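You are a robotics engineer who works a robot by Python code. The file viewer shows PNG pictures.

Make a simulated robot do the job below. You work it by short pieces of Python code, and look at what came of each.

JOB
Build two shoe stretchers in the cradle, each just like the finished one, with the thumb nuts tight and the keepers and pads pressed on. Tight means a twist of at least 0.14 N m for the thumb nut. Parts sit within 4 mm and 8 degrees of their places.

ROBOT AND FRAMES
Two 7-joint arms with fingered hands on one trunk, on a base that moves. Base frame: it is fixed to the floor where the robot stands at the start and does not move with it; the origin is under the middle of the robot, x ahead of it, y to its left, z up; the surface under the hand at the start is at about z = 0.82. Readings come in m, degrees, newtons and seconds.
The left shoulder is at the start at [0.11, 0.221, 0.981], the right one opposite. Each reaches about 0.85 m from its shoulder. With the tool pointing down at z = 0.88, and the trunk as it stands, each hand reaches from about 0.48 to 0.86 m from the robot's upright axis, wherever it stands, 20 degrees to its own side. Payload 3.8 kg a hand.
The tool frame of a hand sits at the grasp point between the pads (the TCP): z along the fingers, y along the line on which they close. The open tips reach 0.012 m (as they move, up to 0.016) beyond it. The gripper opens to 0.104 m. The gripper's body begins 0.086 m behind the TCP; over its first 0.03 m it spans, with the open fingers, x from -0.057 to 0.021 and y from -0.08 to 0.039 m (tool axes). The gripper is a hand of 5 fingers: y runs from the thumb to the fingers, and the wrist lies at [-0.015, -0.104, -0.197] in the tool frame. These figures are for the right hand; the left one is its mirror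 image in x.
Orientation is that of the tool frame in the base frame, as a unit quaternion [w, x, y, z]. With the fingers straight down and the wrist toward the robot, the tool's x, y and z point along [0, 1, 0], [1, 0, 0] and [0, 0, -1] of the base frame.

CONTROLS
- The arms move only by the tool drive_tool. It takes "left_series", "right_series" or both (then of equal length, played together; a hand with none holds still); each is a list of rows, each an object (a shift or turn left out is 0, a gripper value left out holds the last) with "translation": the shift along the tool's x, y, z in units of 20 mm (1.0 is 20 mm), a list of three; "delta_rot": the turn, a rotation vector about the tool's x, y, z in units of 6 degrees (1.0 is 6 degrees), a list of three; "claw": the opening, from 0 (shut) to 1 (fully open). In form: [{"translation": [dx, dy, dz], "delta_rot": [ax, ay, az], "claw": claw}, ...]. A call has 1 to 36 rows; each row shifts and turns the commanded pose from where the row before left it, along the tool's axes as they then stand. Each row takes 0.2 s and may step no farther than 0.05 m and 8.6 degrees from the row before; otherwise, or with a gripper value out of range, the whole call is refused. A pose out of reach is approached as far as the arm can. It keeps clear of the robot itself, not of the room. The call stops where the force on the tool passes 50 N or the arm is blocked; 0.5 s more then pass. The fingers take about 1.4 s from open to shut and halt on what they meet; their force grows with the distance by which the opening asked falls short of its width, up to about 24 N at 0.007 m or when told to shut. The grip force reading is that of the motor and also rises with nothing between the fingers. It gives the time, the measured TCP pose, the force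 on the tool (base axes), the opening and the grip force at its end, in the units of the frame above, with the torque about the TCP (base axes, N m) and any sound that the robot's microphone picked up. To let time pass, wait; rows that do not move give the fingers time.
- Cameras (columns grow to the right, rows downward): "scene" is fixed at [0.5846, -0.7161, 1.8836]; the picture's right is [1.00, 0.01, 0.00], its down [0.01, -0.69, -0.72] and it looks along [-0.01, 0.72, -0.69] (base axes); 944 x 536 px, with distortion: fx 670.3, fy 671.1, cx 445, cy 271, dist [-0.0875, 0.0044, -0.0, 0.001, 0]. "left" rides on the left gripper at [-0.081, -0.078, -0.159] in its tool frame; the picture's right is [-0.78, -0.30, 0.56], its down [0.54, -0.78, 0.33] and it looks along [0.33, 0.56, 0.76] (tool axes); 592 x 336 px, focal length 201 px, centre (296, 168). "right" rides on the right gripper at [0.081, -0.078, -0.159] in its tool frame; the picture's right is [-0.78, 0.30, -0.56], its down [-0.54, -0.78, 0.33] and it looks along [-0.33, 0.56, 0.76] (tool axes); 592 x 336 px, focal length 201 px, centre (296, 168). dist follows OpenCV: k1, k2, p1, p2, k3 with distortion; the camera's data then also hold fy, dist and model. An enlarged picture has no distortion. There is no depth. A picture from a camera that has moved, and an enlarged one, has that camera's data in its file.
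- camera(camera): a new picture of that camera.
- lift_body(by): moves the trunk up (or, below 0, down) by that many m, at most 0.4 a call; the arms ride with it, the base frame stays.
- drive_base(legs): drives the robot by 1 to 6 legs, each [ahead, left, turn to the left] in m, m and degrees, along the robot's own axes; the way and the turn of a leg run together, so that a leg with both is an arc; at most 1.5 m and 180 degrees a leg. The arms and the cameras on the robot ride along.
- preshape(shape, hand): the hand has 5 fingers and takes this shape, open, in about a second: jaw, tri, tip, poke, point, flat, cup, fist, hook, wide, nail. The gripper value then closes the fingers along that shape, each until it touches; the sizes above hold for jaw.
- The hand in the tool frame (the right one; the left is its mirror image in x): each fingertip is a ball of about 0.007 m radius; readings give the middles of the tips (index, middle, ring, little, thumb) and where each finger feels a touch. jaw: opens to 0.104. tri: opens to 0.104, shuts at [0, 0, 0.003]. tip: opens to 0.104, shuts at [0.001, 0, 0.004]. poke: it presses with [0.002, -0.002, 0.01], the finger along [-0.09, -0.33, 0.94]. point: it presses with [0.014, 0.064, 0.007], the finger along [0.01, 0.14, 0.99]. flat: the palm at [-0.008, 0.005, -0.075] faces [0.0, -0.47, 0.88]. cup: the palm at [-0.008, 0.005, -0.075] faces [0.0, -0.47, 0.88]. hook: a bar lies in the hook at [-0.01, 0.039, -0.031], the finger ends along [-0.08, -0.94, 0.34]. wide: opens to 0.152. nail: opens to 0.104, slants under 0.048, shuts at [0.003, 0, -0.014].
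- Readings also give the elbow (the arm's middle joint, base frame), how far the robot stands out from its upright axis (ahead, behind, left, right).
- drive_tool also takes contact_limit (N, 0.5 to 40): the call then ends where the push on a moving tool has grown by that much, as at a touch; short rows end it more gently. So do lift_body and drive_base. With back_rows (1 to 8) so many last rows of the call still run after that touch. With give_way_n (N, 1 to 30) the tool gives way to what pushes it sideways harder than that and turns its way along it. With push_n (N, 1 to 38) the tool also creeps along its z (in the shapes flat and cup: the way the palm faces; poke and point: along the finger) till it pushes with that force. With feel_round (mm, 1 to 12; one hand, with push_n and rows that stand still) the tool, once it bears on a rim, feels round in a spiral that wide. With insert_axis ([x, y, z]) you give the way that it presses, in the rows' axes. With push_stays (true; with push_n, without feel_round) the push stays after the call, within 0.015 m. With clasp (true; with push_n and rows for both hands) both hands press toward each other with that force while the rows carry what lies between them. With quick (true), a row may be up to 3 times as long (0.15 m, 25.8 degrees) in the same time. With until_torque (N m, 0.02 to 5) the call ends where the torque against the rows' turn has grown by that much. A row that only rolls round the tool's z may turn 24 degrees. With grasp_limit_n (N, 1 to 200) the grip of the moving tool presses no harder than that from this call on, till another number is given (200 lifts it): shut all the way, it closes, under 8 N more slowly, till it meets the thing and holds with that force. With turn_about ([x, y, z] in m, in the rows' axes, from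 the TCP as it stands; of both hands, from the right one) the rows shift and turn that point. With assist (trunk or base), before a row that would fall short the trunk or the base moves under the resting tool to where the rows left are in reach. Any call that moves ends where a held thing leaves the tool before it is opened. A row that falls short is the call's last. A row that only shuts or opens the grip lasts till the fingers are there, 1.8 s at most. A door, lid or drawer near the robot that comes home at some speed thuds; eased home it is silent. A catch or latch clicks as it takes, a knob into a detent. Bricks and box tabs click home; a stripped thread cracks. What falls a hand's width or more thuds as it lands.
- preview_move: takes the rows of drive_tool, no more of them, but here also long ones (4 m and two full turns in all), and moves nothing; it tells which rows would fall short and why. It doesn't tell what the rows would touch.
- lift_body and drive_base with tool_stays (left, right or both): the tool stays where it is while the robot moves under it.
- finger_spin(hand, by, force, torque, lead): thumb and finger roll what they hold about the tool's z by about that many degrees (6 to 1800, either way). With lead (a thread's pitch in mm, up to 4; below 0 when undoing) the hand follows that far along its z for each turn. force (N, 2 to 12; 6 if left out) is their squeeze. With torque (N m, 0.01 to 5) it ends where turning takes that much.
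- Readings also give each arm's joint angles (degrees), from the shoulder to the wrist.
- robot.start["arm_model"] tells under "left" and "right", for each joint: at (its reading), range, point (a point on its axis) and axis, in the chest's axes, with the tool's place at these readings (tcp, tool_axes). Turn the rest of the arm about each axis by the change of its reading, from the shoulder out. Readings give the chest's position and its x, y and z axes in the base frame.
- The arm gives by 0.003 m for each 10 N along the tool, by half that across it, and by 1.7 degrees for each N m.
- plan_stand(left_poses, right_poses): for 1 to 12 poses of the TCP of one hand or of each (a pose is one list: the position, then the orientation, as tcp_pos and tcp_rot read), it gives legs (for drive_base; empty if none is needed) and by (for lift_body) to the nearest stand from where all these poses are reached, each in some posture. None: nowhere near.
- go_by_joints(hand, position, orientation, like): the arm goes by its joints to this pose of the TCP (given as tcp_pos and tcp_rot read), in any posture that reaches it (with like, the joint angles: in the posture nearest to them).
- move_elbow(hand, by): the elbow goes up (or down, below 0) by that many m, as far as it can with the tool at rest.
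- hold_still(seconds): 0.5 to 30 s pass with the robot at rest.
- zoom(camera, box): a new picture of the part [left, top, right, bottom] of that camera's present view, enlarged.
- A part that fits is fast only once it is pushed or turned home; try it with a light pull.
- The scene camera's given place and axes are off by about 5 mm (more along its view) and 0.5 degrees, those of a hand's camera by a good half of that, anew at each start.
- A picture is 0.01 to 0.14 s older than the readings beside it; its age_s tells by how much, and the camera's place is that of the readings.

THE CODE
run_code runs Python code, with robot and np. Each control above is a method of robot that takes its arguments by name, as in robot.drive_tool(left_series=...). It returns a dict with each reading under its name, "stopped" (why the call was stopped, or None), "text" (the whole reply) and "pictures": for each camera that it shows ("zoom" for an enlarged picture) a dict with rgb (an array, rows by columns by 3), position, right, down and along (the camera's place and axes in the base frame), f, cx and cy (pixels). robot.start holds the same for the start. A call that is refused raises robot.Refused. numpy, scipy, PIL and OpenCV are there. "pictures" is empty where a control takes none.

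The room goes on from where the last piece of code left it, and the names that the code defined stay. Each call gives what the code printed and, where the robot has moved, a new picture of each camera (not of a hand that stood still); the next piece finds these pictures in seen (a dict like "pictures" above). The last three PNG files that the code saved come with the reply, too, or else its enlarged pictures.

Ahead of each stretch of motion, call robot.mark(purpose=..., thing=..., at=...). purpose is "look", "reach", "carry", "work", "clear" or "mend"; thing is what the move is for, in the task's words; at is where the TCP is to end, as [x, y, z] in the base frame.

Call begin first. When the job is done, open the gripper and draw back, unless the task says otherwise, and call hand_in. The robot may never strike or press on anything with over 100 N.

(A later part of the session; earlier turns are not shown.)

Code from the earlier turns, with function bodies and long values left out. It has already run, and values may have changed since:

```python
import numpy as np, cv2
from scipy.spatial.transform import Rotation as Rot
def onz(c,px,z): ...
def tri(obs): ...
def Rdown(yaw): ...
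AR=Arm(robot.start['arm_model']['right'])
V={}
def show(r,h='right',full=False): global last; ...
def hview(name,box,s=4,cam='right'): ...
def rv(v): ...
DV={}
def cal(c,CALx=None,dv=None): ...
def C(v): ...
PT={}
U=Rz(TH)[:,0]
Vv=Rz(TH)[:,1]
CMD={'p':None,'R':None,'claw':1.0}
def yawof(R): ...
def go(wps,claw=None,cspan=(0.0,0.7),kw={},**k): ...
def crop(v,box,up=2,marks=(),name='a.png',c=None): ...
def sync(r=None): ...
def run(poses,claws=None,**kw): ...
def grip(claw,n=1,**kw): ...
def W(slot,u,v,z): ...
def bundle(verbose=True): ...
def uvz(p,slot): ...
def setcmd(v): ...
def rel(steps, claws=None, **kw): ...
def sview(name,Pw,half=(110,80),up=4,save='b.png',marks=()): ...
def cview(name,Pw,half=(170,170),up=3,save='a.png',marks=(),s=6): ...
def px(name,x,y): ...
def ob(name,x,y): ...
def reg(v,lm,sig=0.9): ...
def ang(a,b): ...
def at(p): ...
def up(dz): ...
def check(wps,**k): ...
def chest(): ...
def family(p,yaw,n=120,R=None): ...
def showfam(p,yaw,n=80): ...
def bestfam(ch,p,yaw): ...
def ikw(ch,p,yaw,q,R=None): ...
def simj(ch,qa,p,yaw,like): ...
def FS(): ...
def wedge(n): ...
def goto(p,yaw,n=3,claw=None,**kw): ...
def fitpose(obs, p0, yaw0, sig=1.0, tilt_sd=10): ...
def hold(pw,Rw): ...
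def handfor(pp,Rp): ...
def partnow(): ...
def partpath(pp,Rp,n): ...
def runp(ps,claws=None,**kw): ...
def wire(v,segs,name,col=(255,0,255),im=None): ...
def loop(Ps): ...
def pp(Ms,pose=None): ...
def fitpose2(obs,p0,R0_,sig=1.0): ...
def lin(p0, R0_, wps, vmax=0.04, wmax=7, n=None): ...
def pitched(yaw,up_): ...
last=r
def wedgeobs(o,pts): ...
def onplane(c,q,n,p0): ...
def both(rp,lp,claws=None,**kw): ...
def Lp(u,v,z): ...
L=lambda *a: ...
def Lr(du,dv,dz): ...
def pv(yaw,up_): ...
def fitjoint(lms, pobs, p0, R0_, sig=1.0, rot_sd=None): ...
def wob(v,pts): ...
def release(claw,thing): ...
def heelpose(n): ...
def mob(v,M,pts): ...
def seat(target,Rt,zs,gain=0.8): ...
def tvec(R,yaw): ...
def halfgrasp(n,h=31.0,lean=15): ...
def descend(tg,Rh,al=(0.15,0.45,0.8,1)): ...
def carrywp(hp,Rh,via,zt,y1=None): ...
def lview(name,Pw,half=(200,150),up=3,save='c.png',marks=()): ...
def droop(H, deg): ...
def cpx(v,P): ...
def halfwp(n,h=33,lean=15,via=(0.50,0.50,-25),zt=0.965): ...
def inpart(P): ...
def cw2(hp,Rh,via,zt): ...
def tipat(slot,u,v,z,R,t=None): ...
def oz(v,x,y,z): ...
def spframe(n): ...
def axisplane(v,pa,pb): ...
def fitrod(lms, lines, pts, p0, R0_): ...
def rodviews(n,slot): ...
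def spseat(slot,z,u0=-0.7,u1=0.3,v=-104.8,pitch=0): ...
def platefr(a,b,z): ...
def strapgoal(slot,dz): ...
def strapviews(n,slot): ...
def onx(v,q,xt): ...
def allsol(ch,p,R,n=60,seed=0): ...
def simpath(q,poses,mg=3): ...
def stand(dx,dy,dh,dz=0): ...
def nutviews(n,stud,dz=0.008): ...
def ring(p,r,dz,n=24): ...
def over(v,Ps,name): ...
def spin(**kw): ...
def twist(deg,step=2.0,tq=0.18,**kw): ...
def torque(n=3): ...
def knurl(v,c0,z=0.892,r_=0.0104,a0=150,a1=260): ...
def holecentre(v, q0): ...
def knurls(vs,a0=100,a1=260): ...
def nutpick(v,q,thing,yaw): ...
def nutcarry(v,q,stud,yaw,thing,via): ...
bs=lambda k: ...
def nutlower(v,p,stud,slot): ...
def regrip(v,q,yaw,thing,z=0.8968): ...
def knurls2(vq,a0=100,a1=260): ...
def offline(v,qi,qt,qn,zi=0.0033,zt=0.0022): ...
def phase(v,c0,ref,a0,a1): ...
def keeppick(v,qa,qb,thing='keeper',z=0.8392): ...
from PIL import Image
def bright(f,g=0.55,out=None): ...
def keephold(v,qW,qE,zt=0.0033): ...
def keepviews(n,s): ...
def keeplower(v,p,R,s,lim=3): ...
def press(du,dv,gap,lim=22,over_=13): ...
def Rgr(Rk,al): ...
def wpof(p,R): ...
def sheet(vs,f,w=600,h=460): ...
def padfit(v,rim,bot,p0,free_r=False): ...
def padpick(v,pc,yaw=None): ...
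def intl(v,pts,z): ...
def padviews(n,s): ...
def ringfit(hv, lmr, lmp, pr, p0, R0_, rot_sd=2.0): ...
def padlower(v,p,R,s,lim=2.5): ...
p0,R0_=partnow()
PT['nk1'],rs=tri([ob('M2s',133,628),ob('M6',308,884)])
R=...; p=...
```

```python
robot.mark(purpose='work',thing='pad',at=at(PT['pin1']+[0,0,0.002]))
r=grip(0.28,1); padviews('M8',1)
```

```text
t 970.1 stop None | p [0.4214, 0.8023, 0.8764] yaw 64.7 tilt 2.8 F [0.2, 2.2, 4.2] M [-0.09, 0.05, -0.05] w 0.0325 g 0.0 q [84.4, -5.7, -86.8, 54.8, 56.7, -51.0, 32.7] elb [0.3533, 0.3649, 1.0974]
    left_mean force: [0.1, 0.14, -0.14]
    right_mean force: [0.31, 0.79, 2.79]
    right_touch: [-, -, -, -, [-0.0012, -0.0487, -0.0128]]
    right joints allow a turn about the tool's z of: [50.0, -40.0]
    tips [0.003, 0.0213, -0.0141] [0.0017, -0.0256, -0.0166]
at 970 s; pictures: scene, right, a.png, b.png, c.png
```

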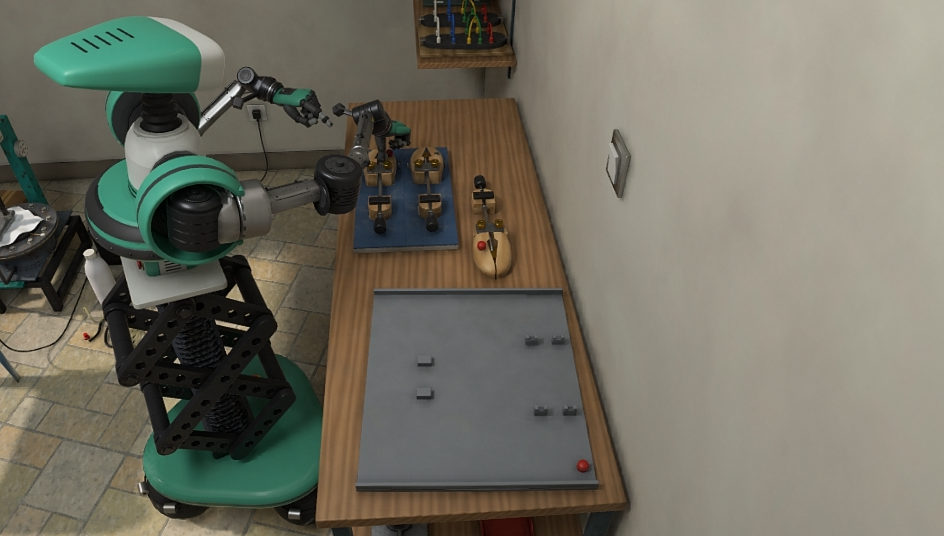

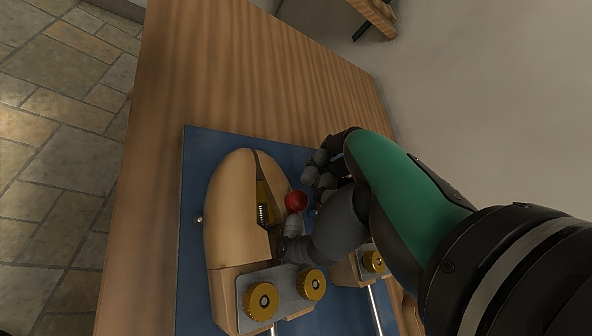

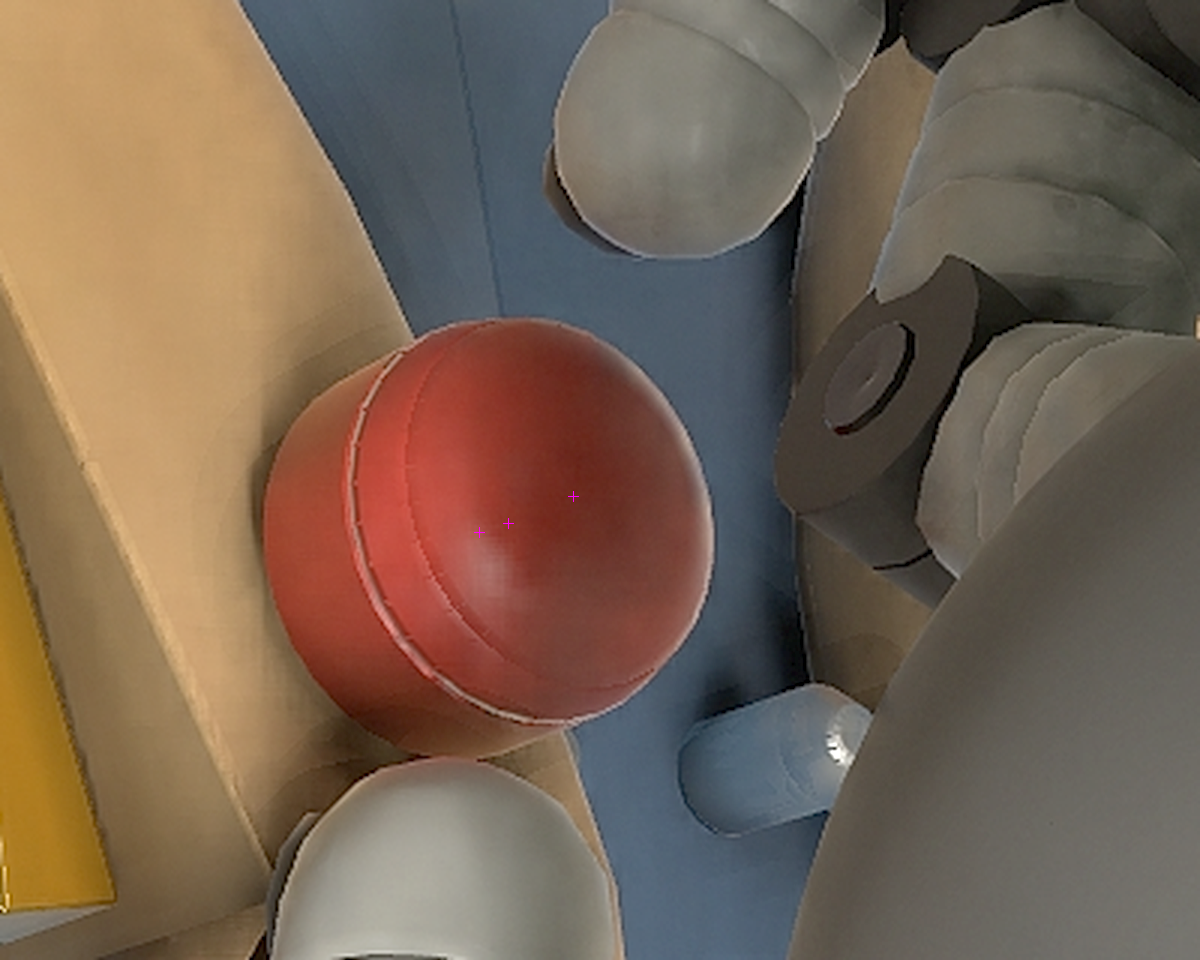

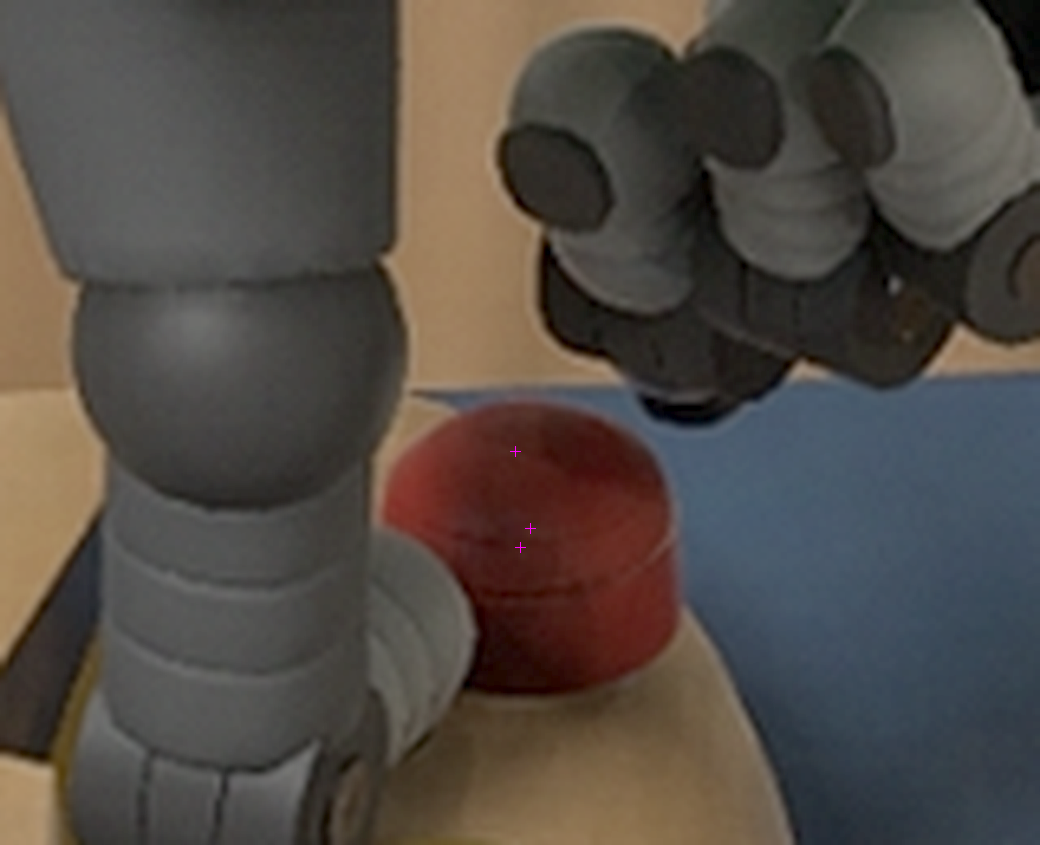

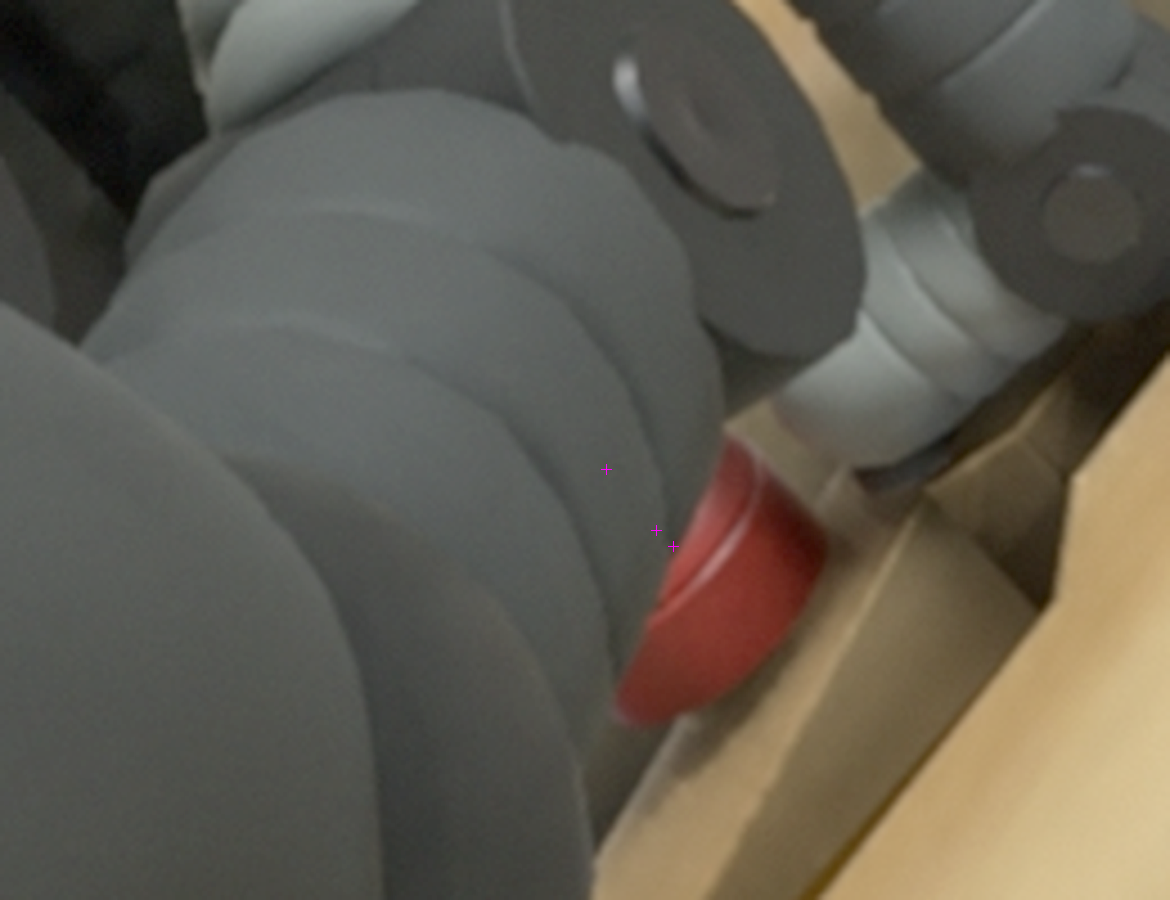

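```python
def padpress(s,lim=20):
    CMD['yaw']=yawof(CMD['R']); top=PT['boss%d'%s]+[0,0,0.0154]
    tg=top-CMD['R']@np.array([0.0027,-0.0008,-0.0072])+OFF; d=(tg-CMD['p'])*1000; du,dv,dz=d@U,d@Vv,d[2]; print('to contact',du,dv,dz)
    r=rel([(0.1*du,0.1*dv,0.35*(dz+5)),(0.4*du,0.4*dv,0.75*(dz+5)),(0.8*du,0.8*dv,dz+5),(du,dv,dz+6),(du,dv,dz+5)],claws=[CMD['claw'],CMD['claw'],0.12,0,0],grasp_limit_n=20)
    if r['stopped'] or 'right_touch' in r: return r
    return press(0,0,4.5,lim=lim,over_=13)
setcmd('M7'); OFF=np.zeros(3); print(uvz(CMD['p']+CMD['R']@np.array([0.0013,0.0005,-0.0144]),1))
r=padpress(1); padviews('M9',1)
```

```text
[26.5 66.  49.3]
to contact 0.7149609125421117 -0.541945229481361 11.851229492827574
t 971.7 stop None | p [0.4231, 0.8016, 0.8908] yaw 64.8 tilt 2.9 F [-0.5, 0.2, 0.4] M [0.01, -0.02, -0.02] w 0.0074 g 0.1 q [85.5, -5.0, -85.7, 56.2, 57.1, -52.5, 32.6] elb [0.3594, 0.3617, 1.1014]
    right joints allow a turn about the tool's z of: [50.0, -40.0]
    read-cmd mm [ 1.2  0.7 -0.8] deg [ 0.22  0.01 -0.04]
t 974.3 stop None | p [0.4224, 0.8021, 0.885] yaw 64.8 tilt 3.5 F [-1.1, -3.4, 16.5] M [0.01, 0.03, -0.01] w 0.0002 g 19.9 q [84.5, -5.3, -85.8, 55.5, 56.3, -51.3, 32.5] elb [0.3589, 0.3643, 1.0975]
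    right joints allow a turn about the tool's z of: [50.0, -40.0]
    heard: snap
    read-cmd mm [ 0.2  1.1 10. ] deg [ 0.74 -0.01 -0.02]
    FELL SHORT
[0.0042, 0.0033, -0.0151] [0.0021, -0.0074, -0.0168]
at 974 s; pictures: scene, right, a.png, b.png, c.png
```

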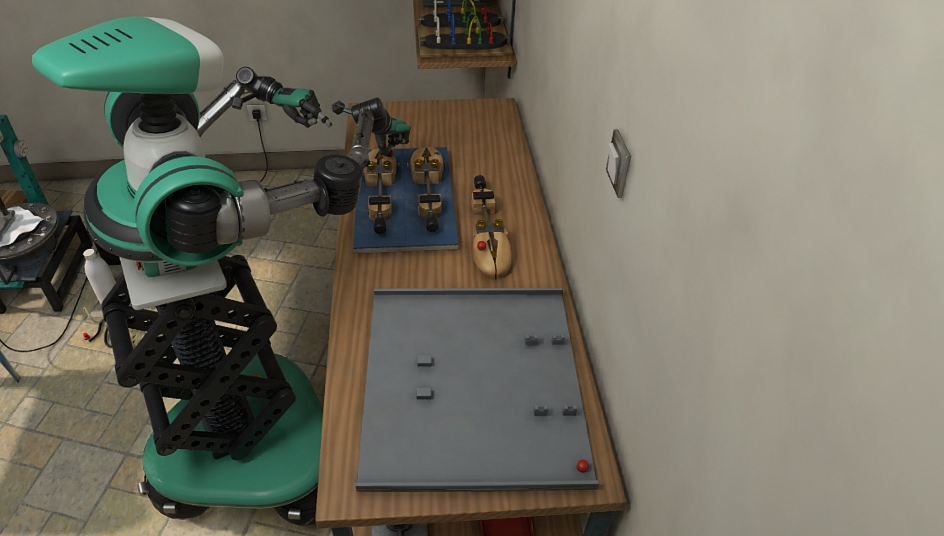

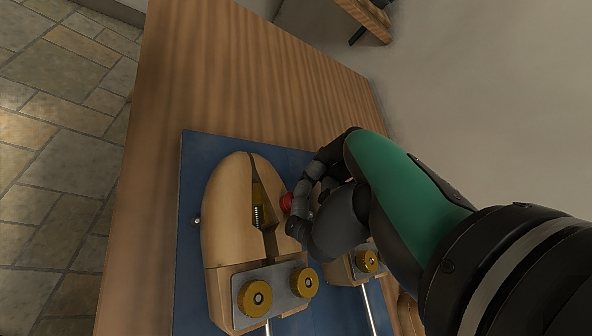

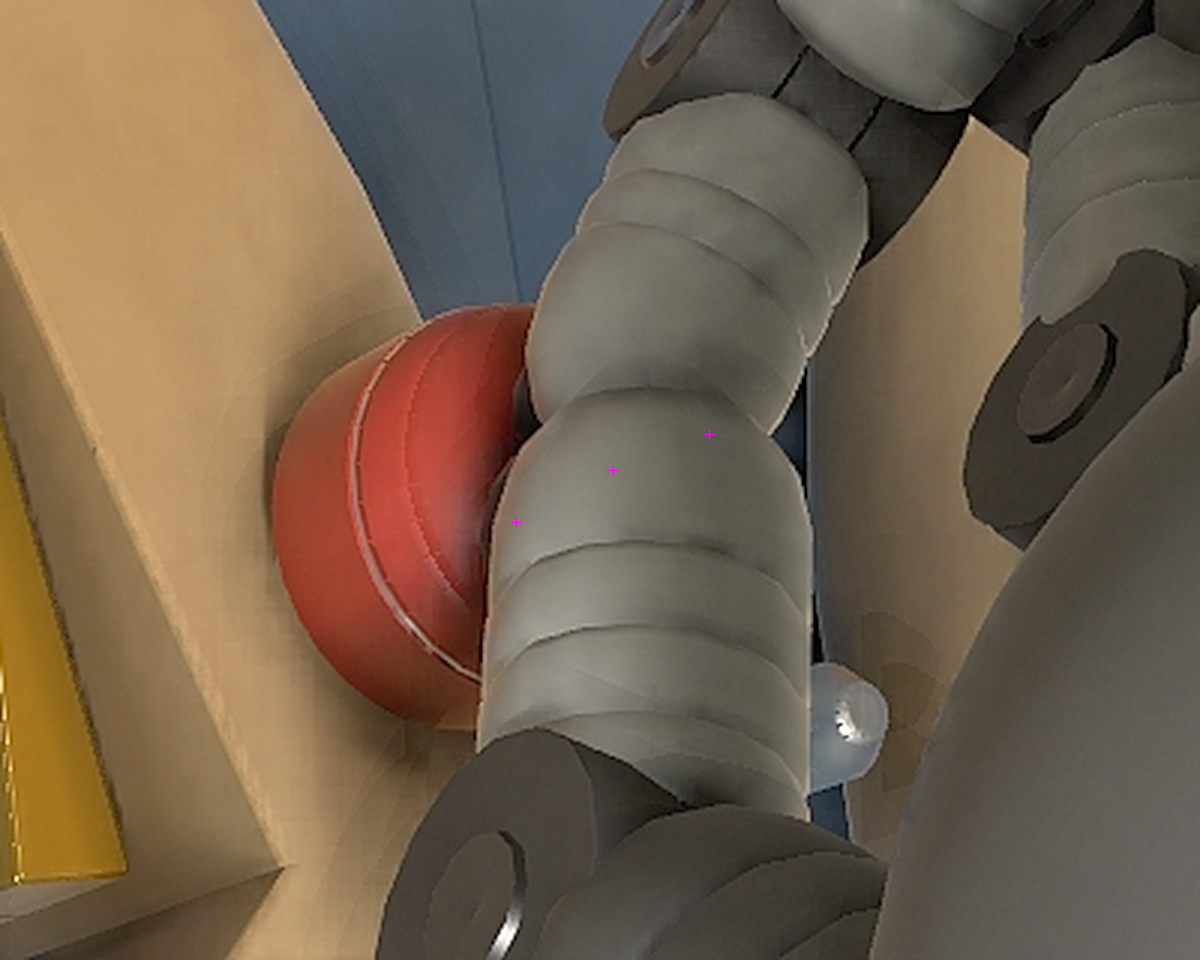

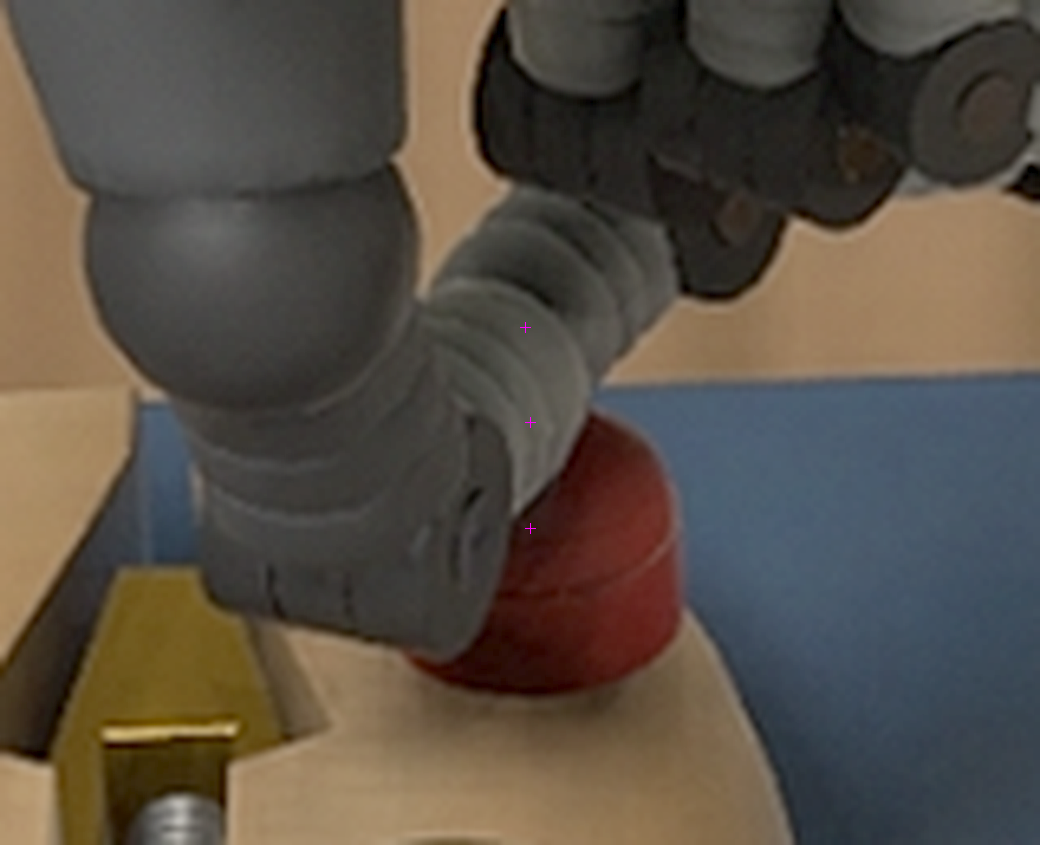

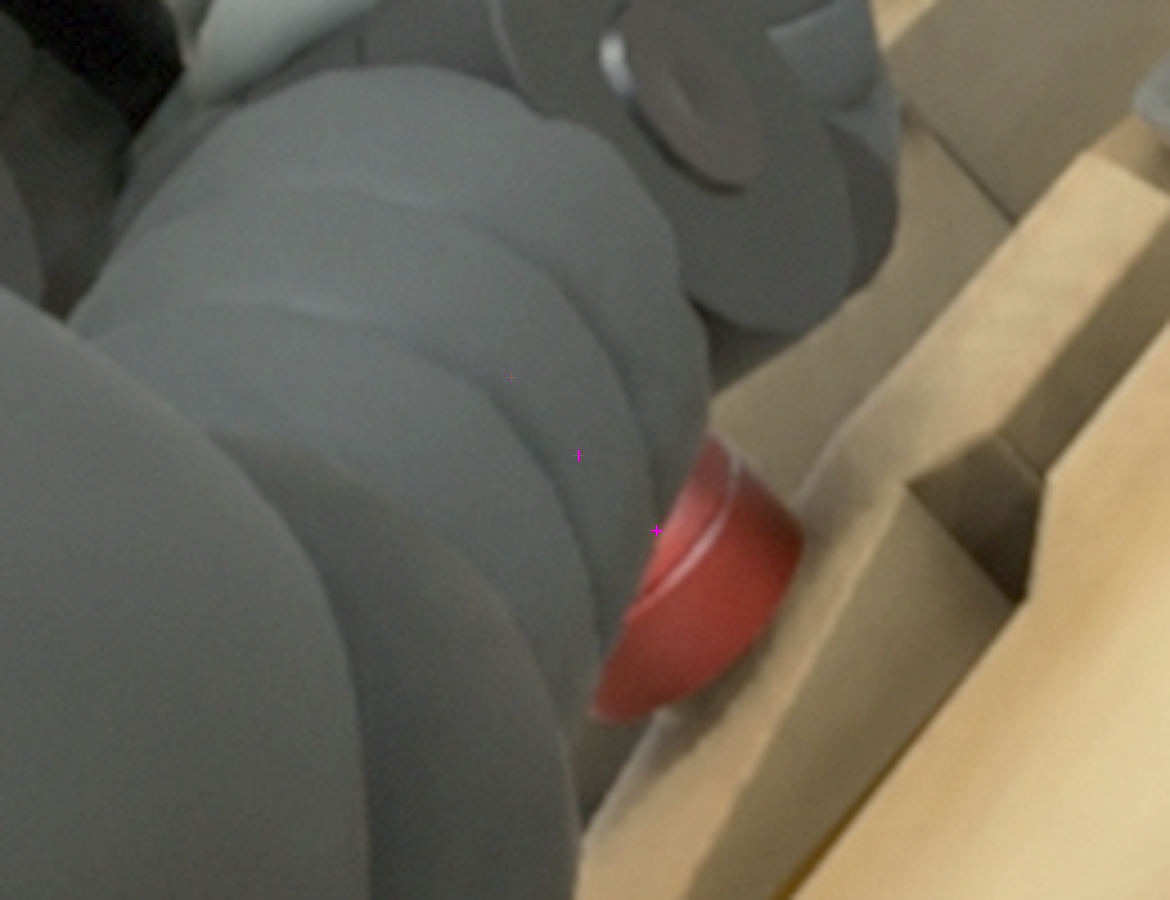

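```python
CMD['p']=CMD['p']-np.array([0.0002,0.0011,0.010]); CMD['R']=rv(-np.radians([0.74,-0.01,-0.02]))@CMD['R']
pad2=np.array([0.8228,-0.1045,0.8361])
def Rroll(yaw,deg=-2.8): return Rdown(yaw)@rv(np.radians([deg,0,0]))
def pose(p,R): q=Rot.from_matrix(R).as_quat(); return [float(x) for x in np.r_[p,q[3],q[:3]]]
for yw in (20,30,40):
    r_=robot.plan_stand(right_poses=[pose(np.r_[pad2[:2]+[0.012,-0.008],0.818],Rroll(yw)),pose(np.r_[pad2[:2],0.89],Rroll(yw))]); print(yw,r_['text'][:300])
for yw in (50,65,80):
    r_=robot.plan_stand(right_poses=[pose(np.r_[PT['pin2'][:2]+[0.005,0.015],0.868],Rroll(yw)),pose(np.r_[PT['pin2'][:2],0.94],Rroll(yw))]); print(yw,r_['text'][:300])
```

```text
20 legs: [[-0.075, -0.225, 0.0]]
by: -0.2
30 legs: [[-0.15, -0.375, 0.0]]
by: -0.2
40 legs: [[-0.15, -0.375, 0.0]]
by: -0.2
50 legs: [[0.075, 0.15, 0.0]]
by: -0.1
65 legs: [[0.075, 0.15, 0.0]]
by: -0.1
80 legs: [[0.075, 0.075, 0.0], [0.0, 0.0, 15.0]]
by: -0.1
at 974 s; pictures: scene
```

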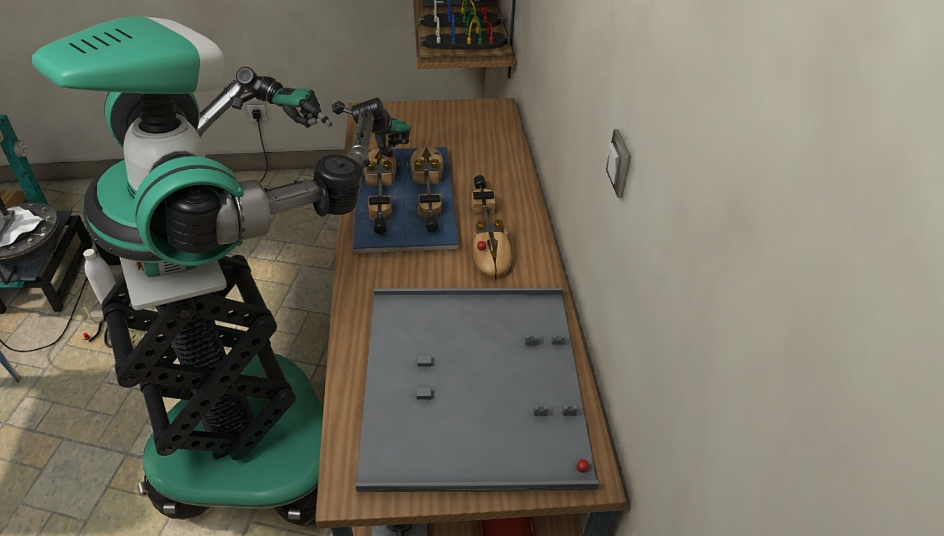

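```python
ch=chest(); B0=np.array(last['robot x, y, heading'][:2]); print(B0,ch[0])
def wd(c,p,yaw):
    pc=c[1].T@(np.array(p)-c[0]); Rc=c[1].T@Rroll(yaw); return np.linalg.norm(pc+Rc@np.array([-0.015,-0.104,-0.197])-AR.p[1])
print('ref nut',wd(ch,[0.7823,-0.0965,0.844],0))
for dy in (-0.12,-0.16,-0.2,-0.24,-0.28):
    c=stand(0,dy,0); out=[]
    for yw in (20,30,40):
        b=bestfam(c,np.r_[pad2[:2],0.82],yw); out.append((yw,round(wd(c,np.r_[pad2[:2],0.82],yw),3),None if b is None else (round(b[0]),np.degrees(b[1]).round().astype(int).tolist())))
    print(dy,out)
for dy,dh in ((0.06,0),(0.1,0),(0.14,0),(0.18,0),(0.06,10),(0.1,10)):
    c=stand(0,dy,dh); out=[]
    for yw in (50,65,80):
        b=bestfam(c,np.r_[PT['pin2'][:2],0.872],yw); out.append((yw,round(wd(c,np.r_[PT['pin2'][:2],0.872],yw),3),None if b is None else (round(b[0]),np.degrees(b[1]).round().astype(int).tolist())))
    print(dy,dh,out)
cs=cal(dict(robot.start['pictures']['scene'],cam='scene'))
for q in ((317,526),(333,300),(350,102)): print(onz(cs,q,0.82))
```

```text
[-0.0098  0.3507] [-0.0041  0.3512  1.1644]
ref nut 0.6168983618508411
-0.12 [(20, np.float64(0.639), None), (30, np.float64(0.655), None), (40, np.float64(0.672), None)]
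-0.16 [(20, np.float64(0.627), None), (30, np.float64(0.642), None), (40, np.float64(0.658), None)]
-0.2 [(20, np.float64(0.617), (13, [81, 48, -96, 15, 128, -43, -38])), (30, np.float64(0.631), None), (40, np.float64(0.647), None)]
-0.24 [(20, np.float64(0.609), (27, [84, 52, -102, 29, 121, -37, -25])), (30, np.float64(0.622), None), (40, np.float64(0.638), None)]
-0.28 [(20, np.float64(0.604), (31, [86, 50, -102, 33, 113, -36, -15])), (30, np.float64(0.617), (15, [84, 43, -105, 17, 135, -43, -42])), (40, np.float64(0.631), None)]
0.06 0 [(50, np.float64(0.598), (18, [91, -5, -99, 38, 75, -47, 30])), (65, np.float64(0.604), (18, [90, -5, -96, 33, 89, -44, 3])), (80, np.float64(0.619), None)]
0.1 0 [(50, np.float64(0.567), (30, [94, 7, -102, 56, 71, -47, 40])), (65, np.float64(0.574), (31, [93, 8, -100, 53, 85, -42, 13])), (80, np.float64(0.59), (29, [91, 6, -97, 44, 102, -44, -17]))]
0.14 0 [(50, np.float64(0.536), (39, [96, 16, -104, 69, 68, -47, 45])), (65, np.float64(0.545), (40, [95, 17, -103, 66, 83, -41, 19])), (80, np.float64(0.562), (39, [93, 16, -100, 59, 100, -42, -12]))]
0.18 0 [(50, np.float64(0.507), (42, [97, 24, -105, 79, 65, -46, 48])), (65, np.float64(0.518), (42, [97, 26, -105, 76, 80, -40, 22])), (80, np.float64(0.536), (44, [96, 25, -103, 70, 99, -40, -9]))]
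0.06 10 [(50, np.float64(0.559), (39, [95, 16, -103, 60, 68, -48, 46])), (65, np.float64(0.565), (40, [94, 17, -102, 57, 82, -42, 21])), (80, np.float64(0.58), (39, [92, 16, -99, 50, 99, -42, -10]))]
0.1 10 [(50, np.float64(0.528), (43, [96, 25, -104, 73, 65, -48, 51])), (65, np.float64(0.535), (43, [96, 26, -104, 70, 78, -41, 26])), (80, np.float64(0.551), (45, [95, 26, -102, 64, 97, -40, -4]))]
[ 0.3653 -0.2157  0.82  ]
[0.3251 0.3117 0.82  ]
[0.2613 1.1915 0.82  ]
at 974 s; pictures: none, as the robot has not moved
```

```python
hview('FB',[120,330,420,536],3,'scene'); c=C('FB'); print(V['FB']['rgb'].shape); V['FB']['box']=(0,0,V['FB']['rgb'].shape[1],V['FB']['rgb'].shape[0]); V['FB']['up']=1.3; crop('FB',V['FB']['box'],1.3,name='a.png'); bright('a.png',0.6)
Image.fromarray(robot.start['pictures']['scene']['rgb']).save('b.png')
print({k:robot.start[k] for k in robot.start if 'stand' in k or 'robot' in k}, last['stands out'])
for q,z in (((300,515),0.05),((165,507),0.05),((143,470),0.2),((230,507),0.2),((320,490),0.2),((340,530),0.75)): print(q,onz(cs,q,z).round(3),(onz(cs,q,z)[:2]-B0).round(3))
hview('WL2',[0,0,592,336],2,'left'); V['WL2']['box']=(0,0,1184,672); V['WL2']['up']=1; crop('WL2',V['WL2']['box'],1,name='c.png')
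```

```text
(617, 992, 3)
{'robot x, y, heading': [0.0005, 0.0006, -0.1], 'stands out': [0.546, 0.316, 0.578, 0.37]} [0.648, 0.391, 0.496, 0.337]
(300, 515) [0.155 0.182 0.05 ] [ 0.164 -0.168]
(165, 507) [-0.254  0.193  0.05 ] [-0.244 -0.157]
(143, 470) [-0.284  0.229  0.2  ] [-0.274 -0.122]
(230, 507) [-0.006  0.126  0.2  ] [ 0.004 -0.225]
(320, 490) [0.233 0.183 0.2  ] [ 0.243 -0.167]
(340, 530) [ 0.393 -0.189  0.75 ] [ 0.403 -0.54 ]
at 974 s; pictures: a.png, b.png, c.png
```

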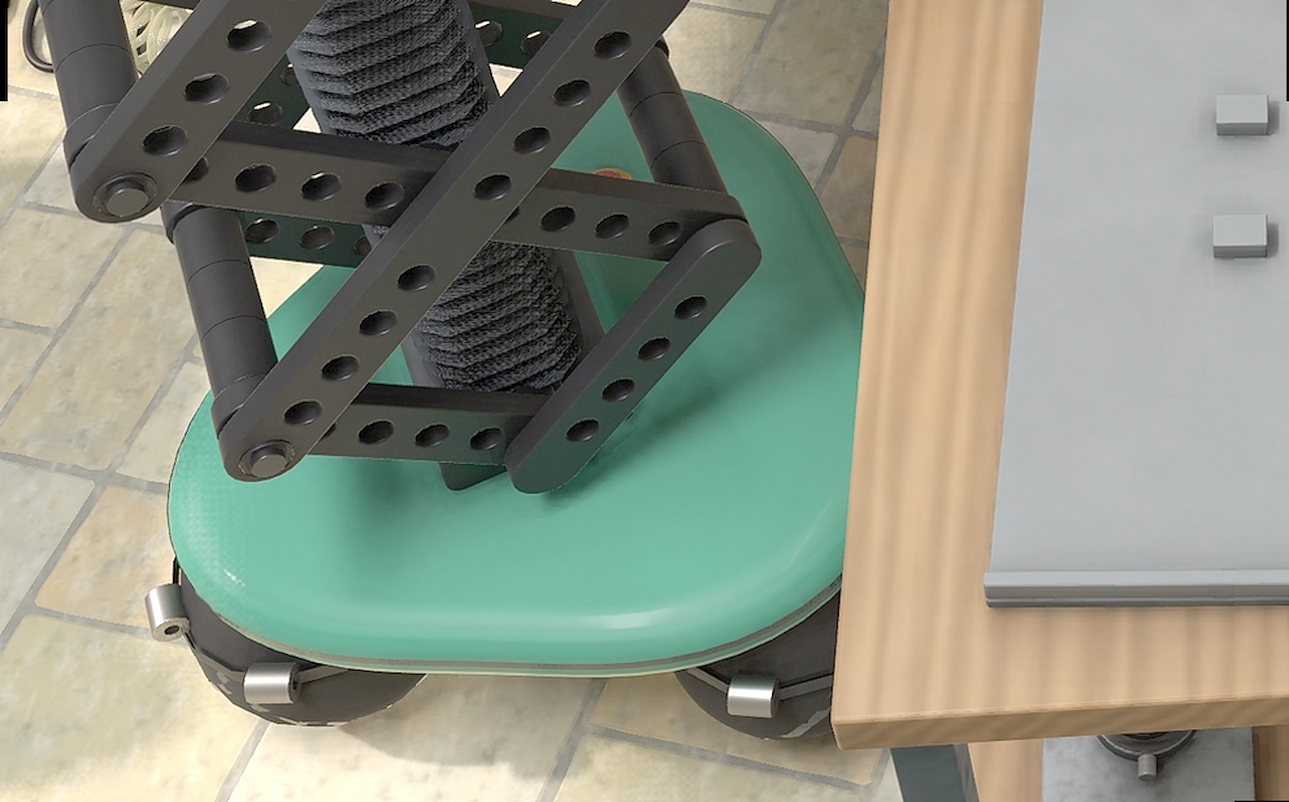

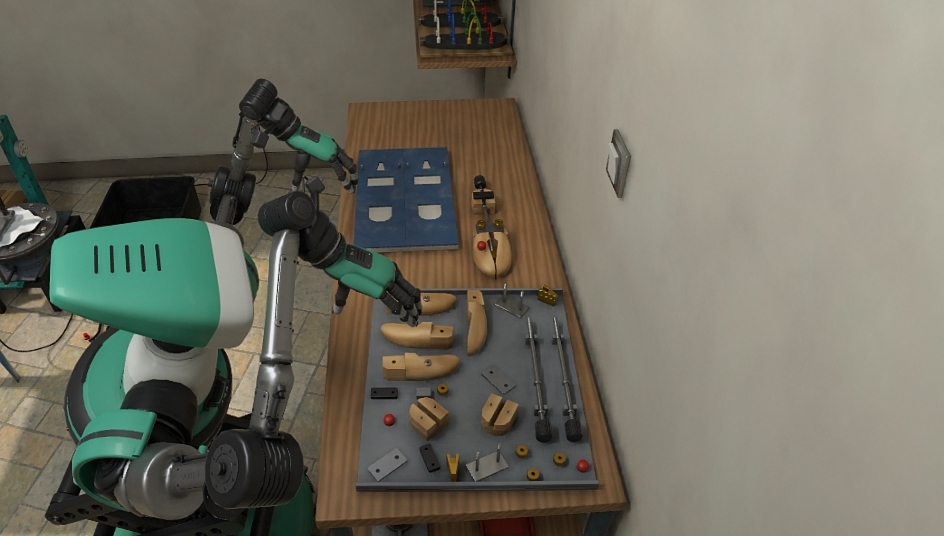

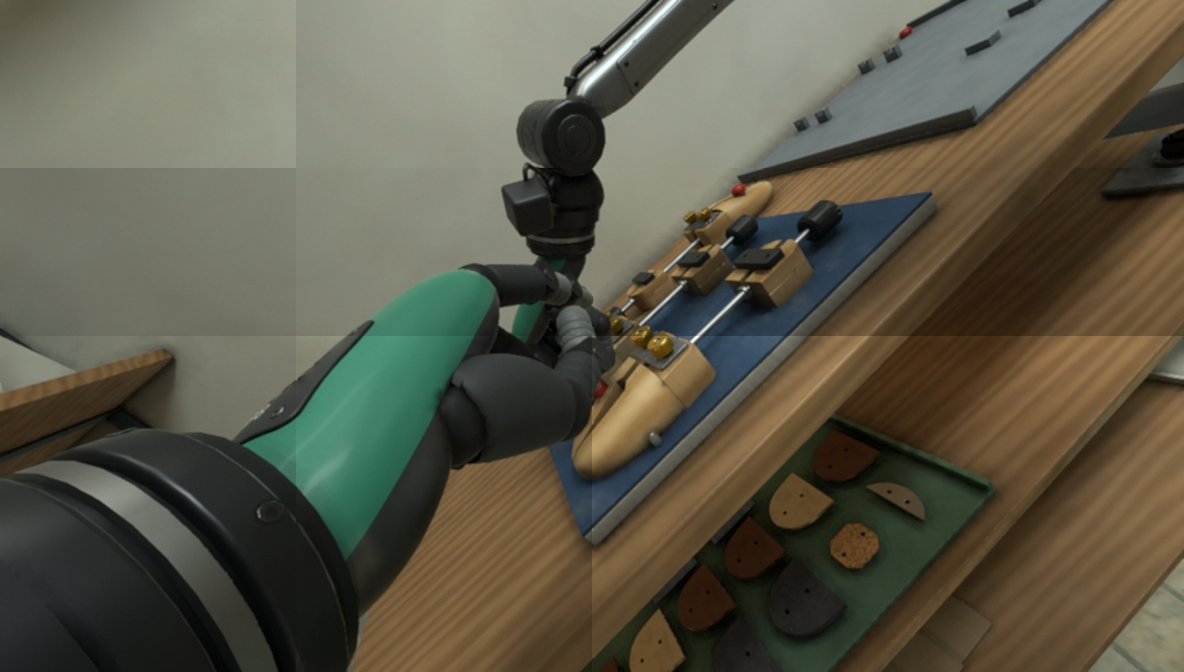

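```python
CMD['yaw']=yawof(CMD['R']); y0=CMD['yaw']
wp=[wpof(CMD['p']+[0,0,0.075],CMD['R']),wpof(np.array([0.56,0.5,0.95]),Rroll(45)),wpof(np.array([0.70,0.13,0.93]),Rroll(30))]
if check(wp):
    robot.mark(purpose='reach',thing='pad',at=at(np.r_[pad2[:2],0.821]))
    r=go(wp,claw=0.3,cspan=(0.15,0.5))
    if not r['stopped']:
        h=np.radians(29.4); dx,dy=0.028,-0.2
        r=robot.drive_base(legs=[[round(dx*np.cos(h)+dy*np.sin(h),4),round(-dx*np.sin(h)+dy*np.cos(h),4),0]]); show(r); sync(r); print(r['robot x, y, heading'],r['chest position'])
        cview('N1',pad2,(200,160),3,'a.png',marks=[pad2])
```

```text
t 979.1 stop None | p [0.7004, 0.1301, 0.9286] yaw 30.0 tilt 2.6 F [0.4, -0.6, 0.1] M [0.0, 0.01, -0.03] w 0.0304 g 0.1 q [79.8, 90.2, -78.6, 88.3, 93.0, -44.3, -4.1] elb [0.3022, -0.0625, 1.1563]
    right joints allow a turn about the tool's z of: [160.0, -80.0]
    read-cmd mm [ 0.4  0.1 -1.4] deg [0.01 0.29 0.  ]
t 980.9 stop None | p [0.726, -0.0749, 0.9259] yaw 29.9 tilt 2.7 F [-0.2, -0.4, -0.5] M [0.01, 0.02, 0.01] w 0.0304 g 0.0 q [79.8, 90.2, -78.6, 88.4, 92.9, -44.3, -4.0] elb [0.3287, -0.263, 1.1557]
[0.016, 0.1481, 29.2] [0.0235, 0.1505, 1.1631]
at 981 s; pictures: scene, right, left, a.png
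```

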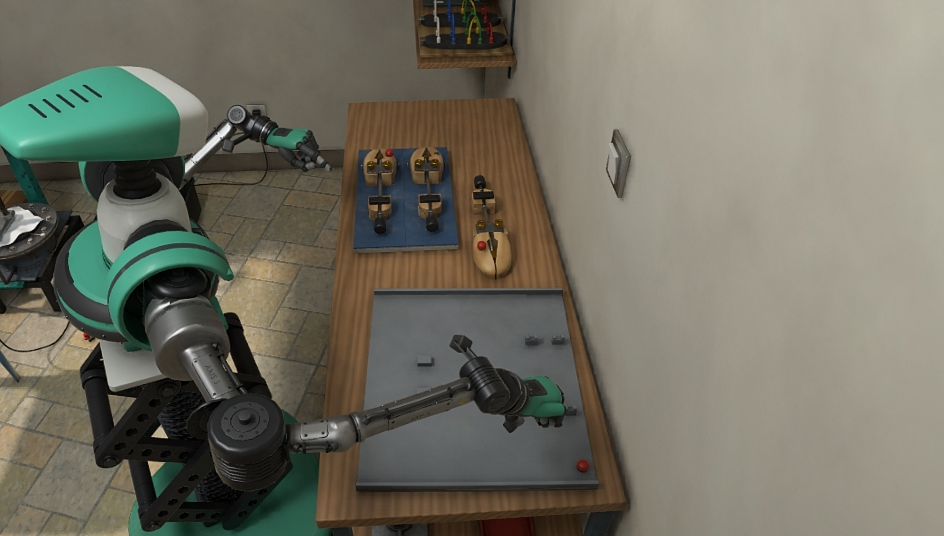

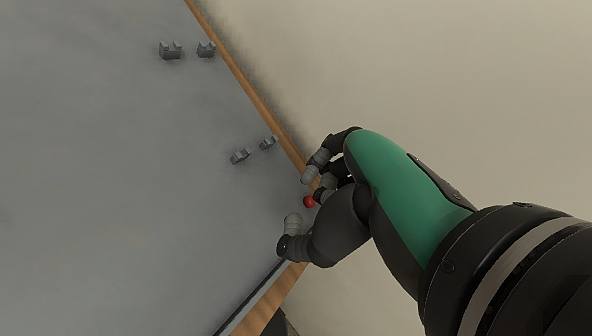

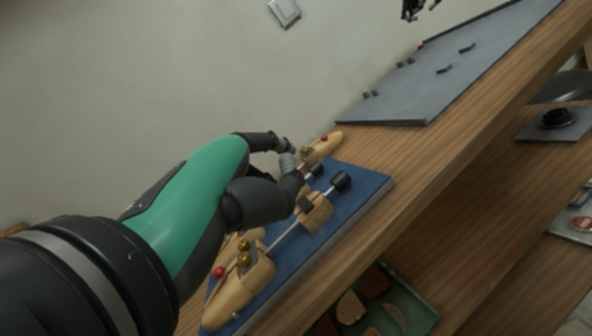

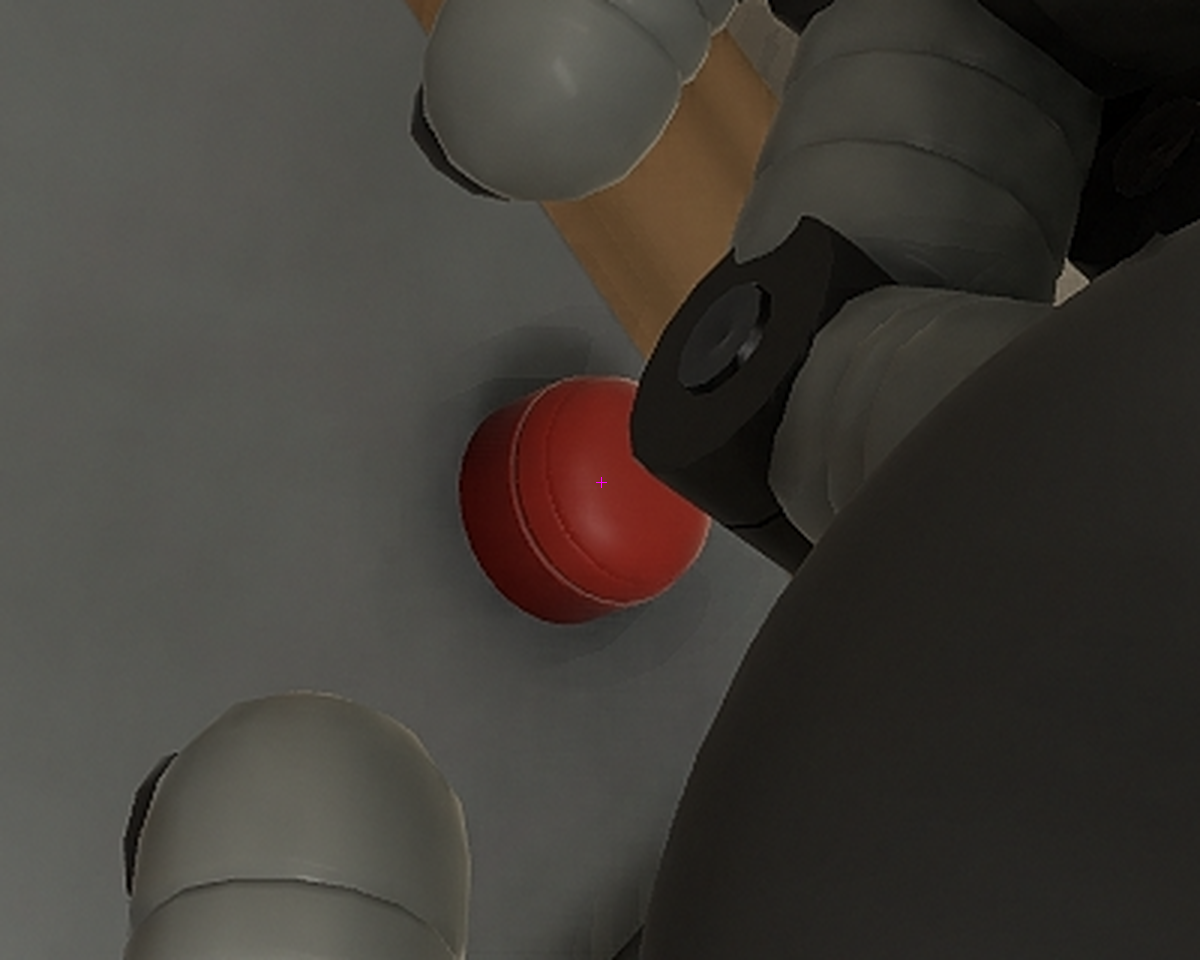

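```python
x=padfit('N1',[(535,398),(516,430),(513,470),(522,520),(550,565),(585,595),(620,605)],[(495,413),(470,445),(460,490),(470,540),(505,595),(565,623)],pad2,False)
hview('SWl',[255,0,315,36],6,'left'); V['SWl']['box']=(0,0,V['SWl']['rgb'].shape[1],V['SWl']['rgb'].shape[0]); V['SWl']['up']=2; crop('SWl',V['SWl']['box'],2,name='a.png')
hview('SWs',[580,120,660,205],6,'scene'); V['SWs']['box']=(0,0,V['SWs']['rgb'].shape[1],V['SWs']['rgb'].shape[0]); V['SWs']['up']=1.3; crop('SWs',V['SWs']['box'],1.3,name='b.png')
sview('N1s',np.array(last['right_tcp_pos'])+[0.02,0,0.03],(230,190),2.5,'c.png',marks=[np.array(last['right_tcp_pos'])+[a,0,0.03] for a in (0,0.05,0.06,0.07)]); bright('c.png',0.7)
```

```text
pad [ 0.823  -0.1053  0.0105  0.008 ] res [ 0.01  0.22  0.04  0.19  0.01  0.06 -0.05 -0.26 -0.21 -0.02 -0.08 -0.07 -0.22]
at 981 s; pictures: a.png, b.png, c.png
```

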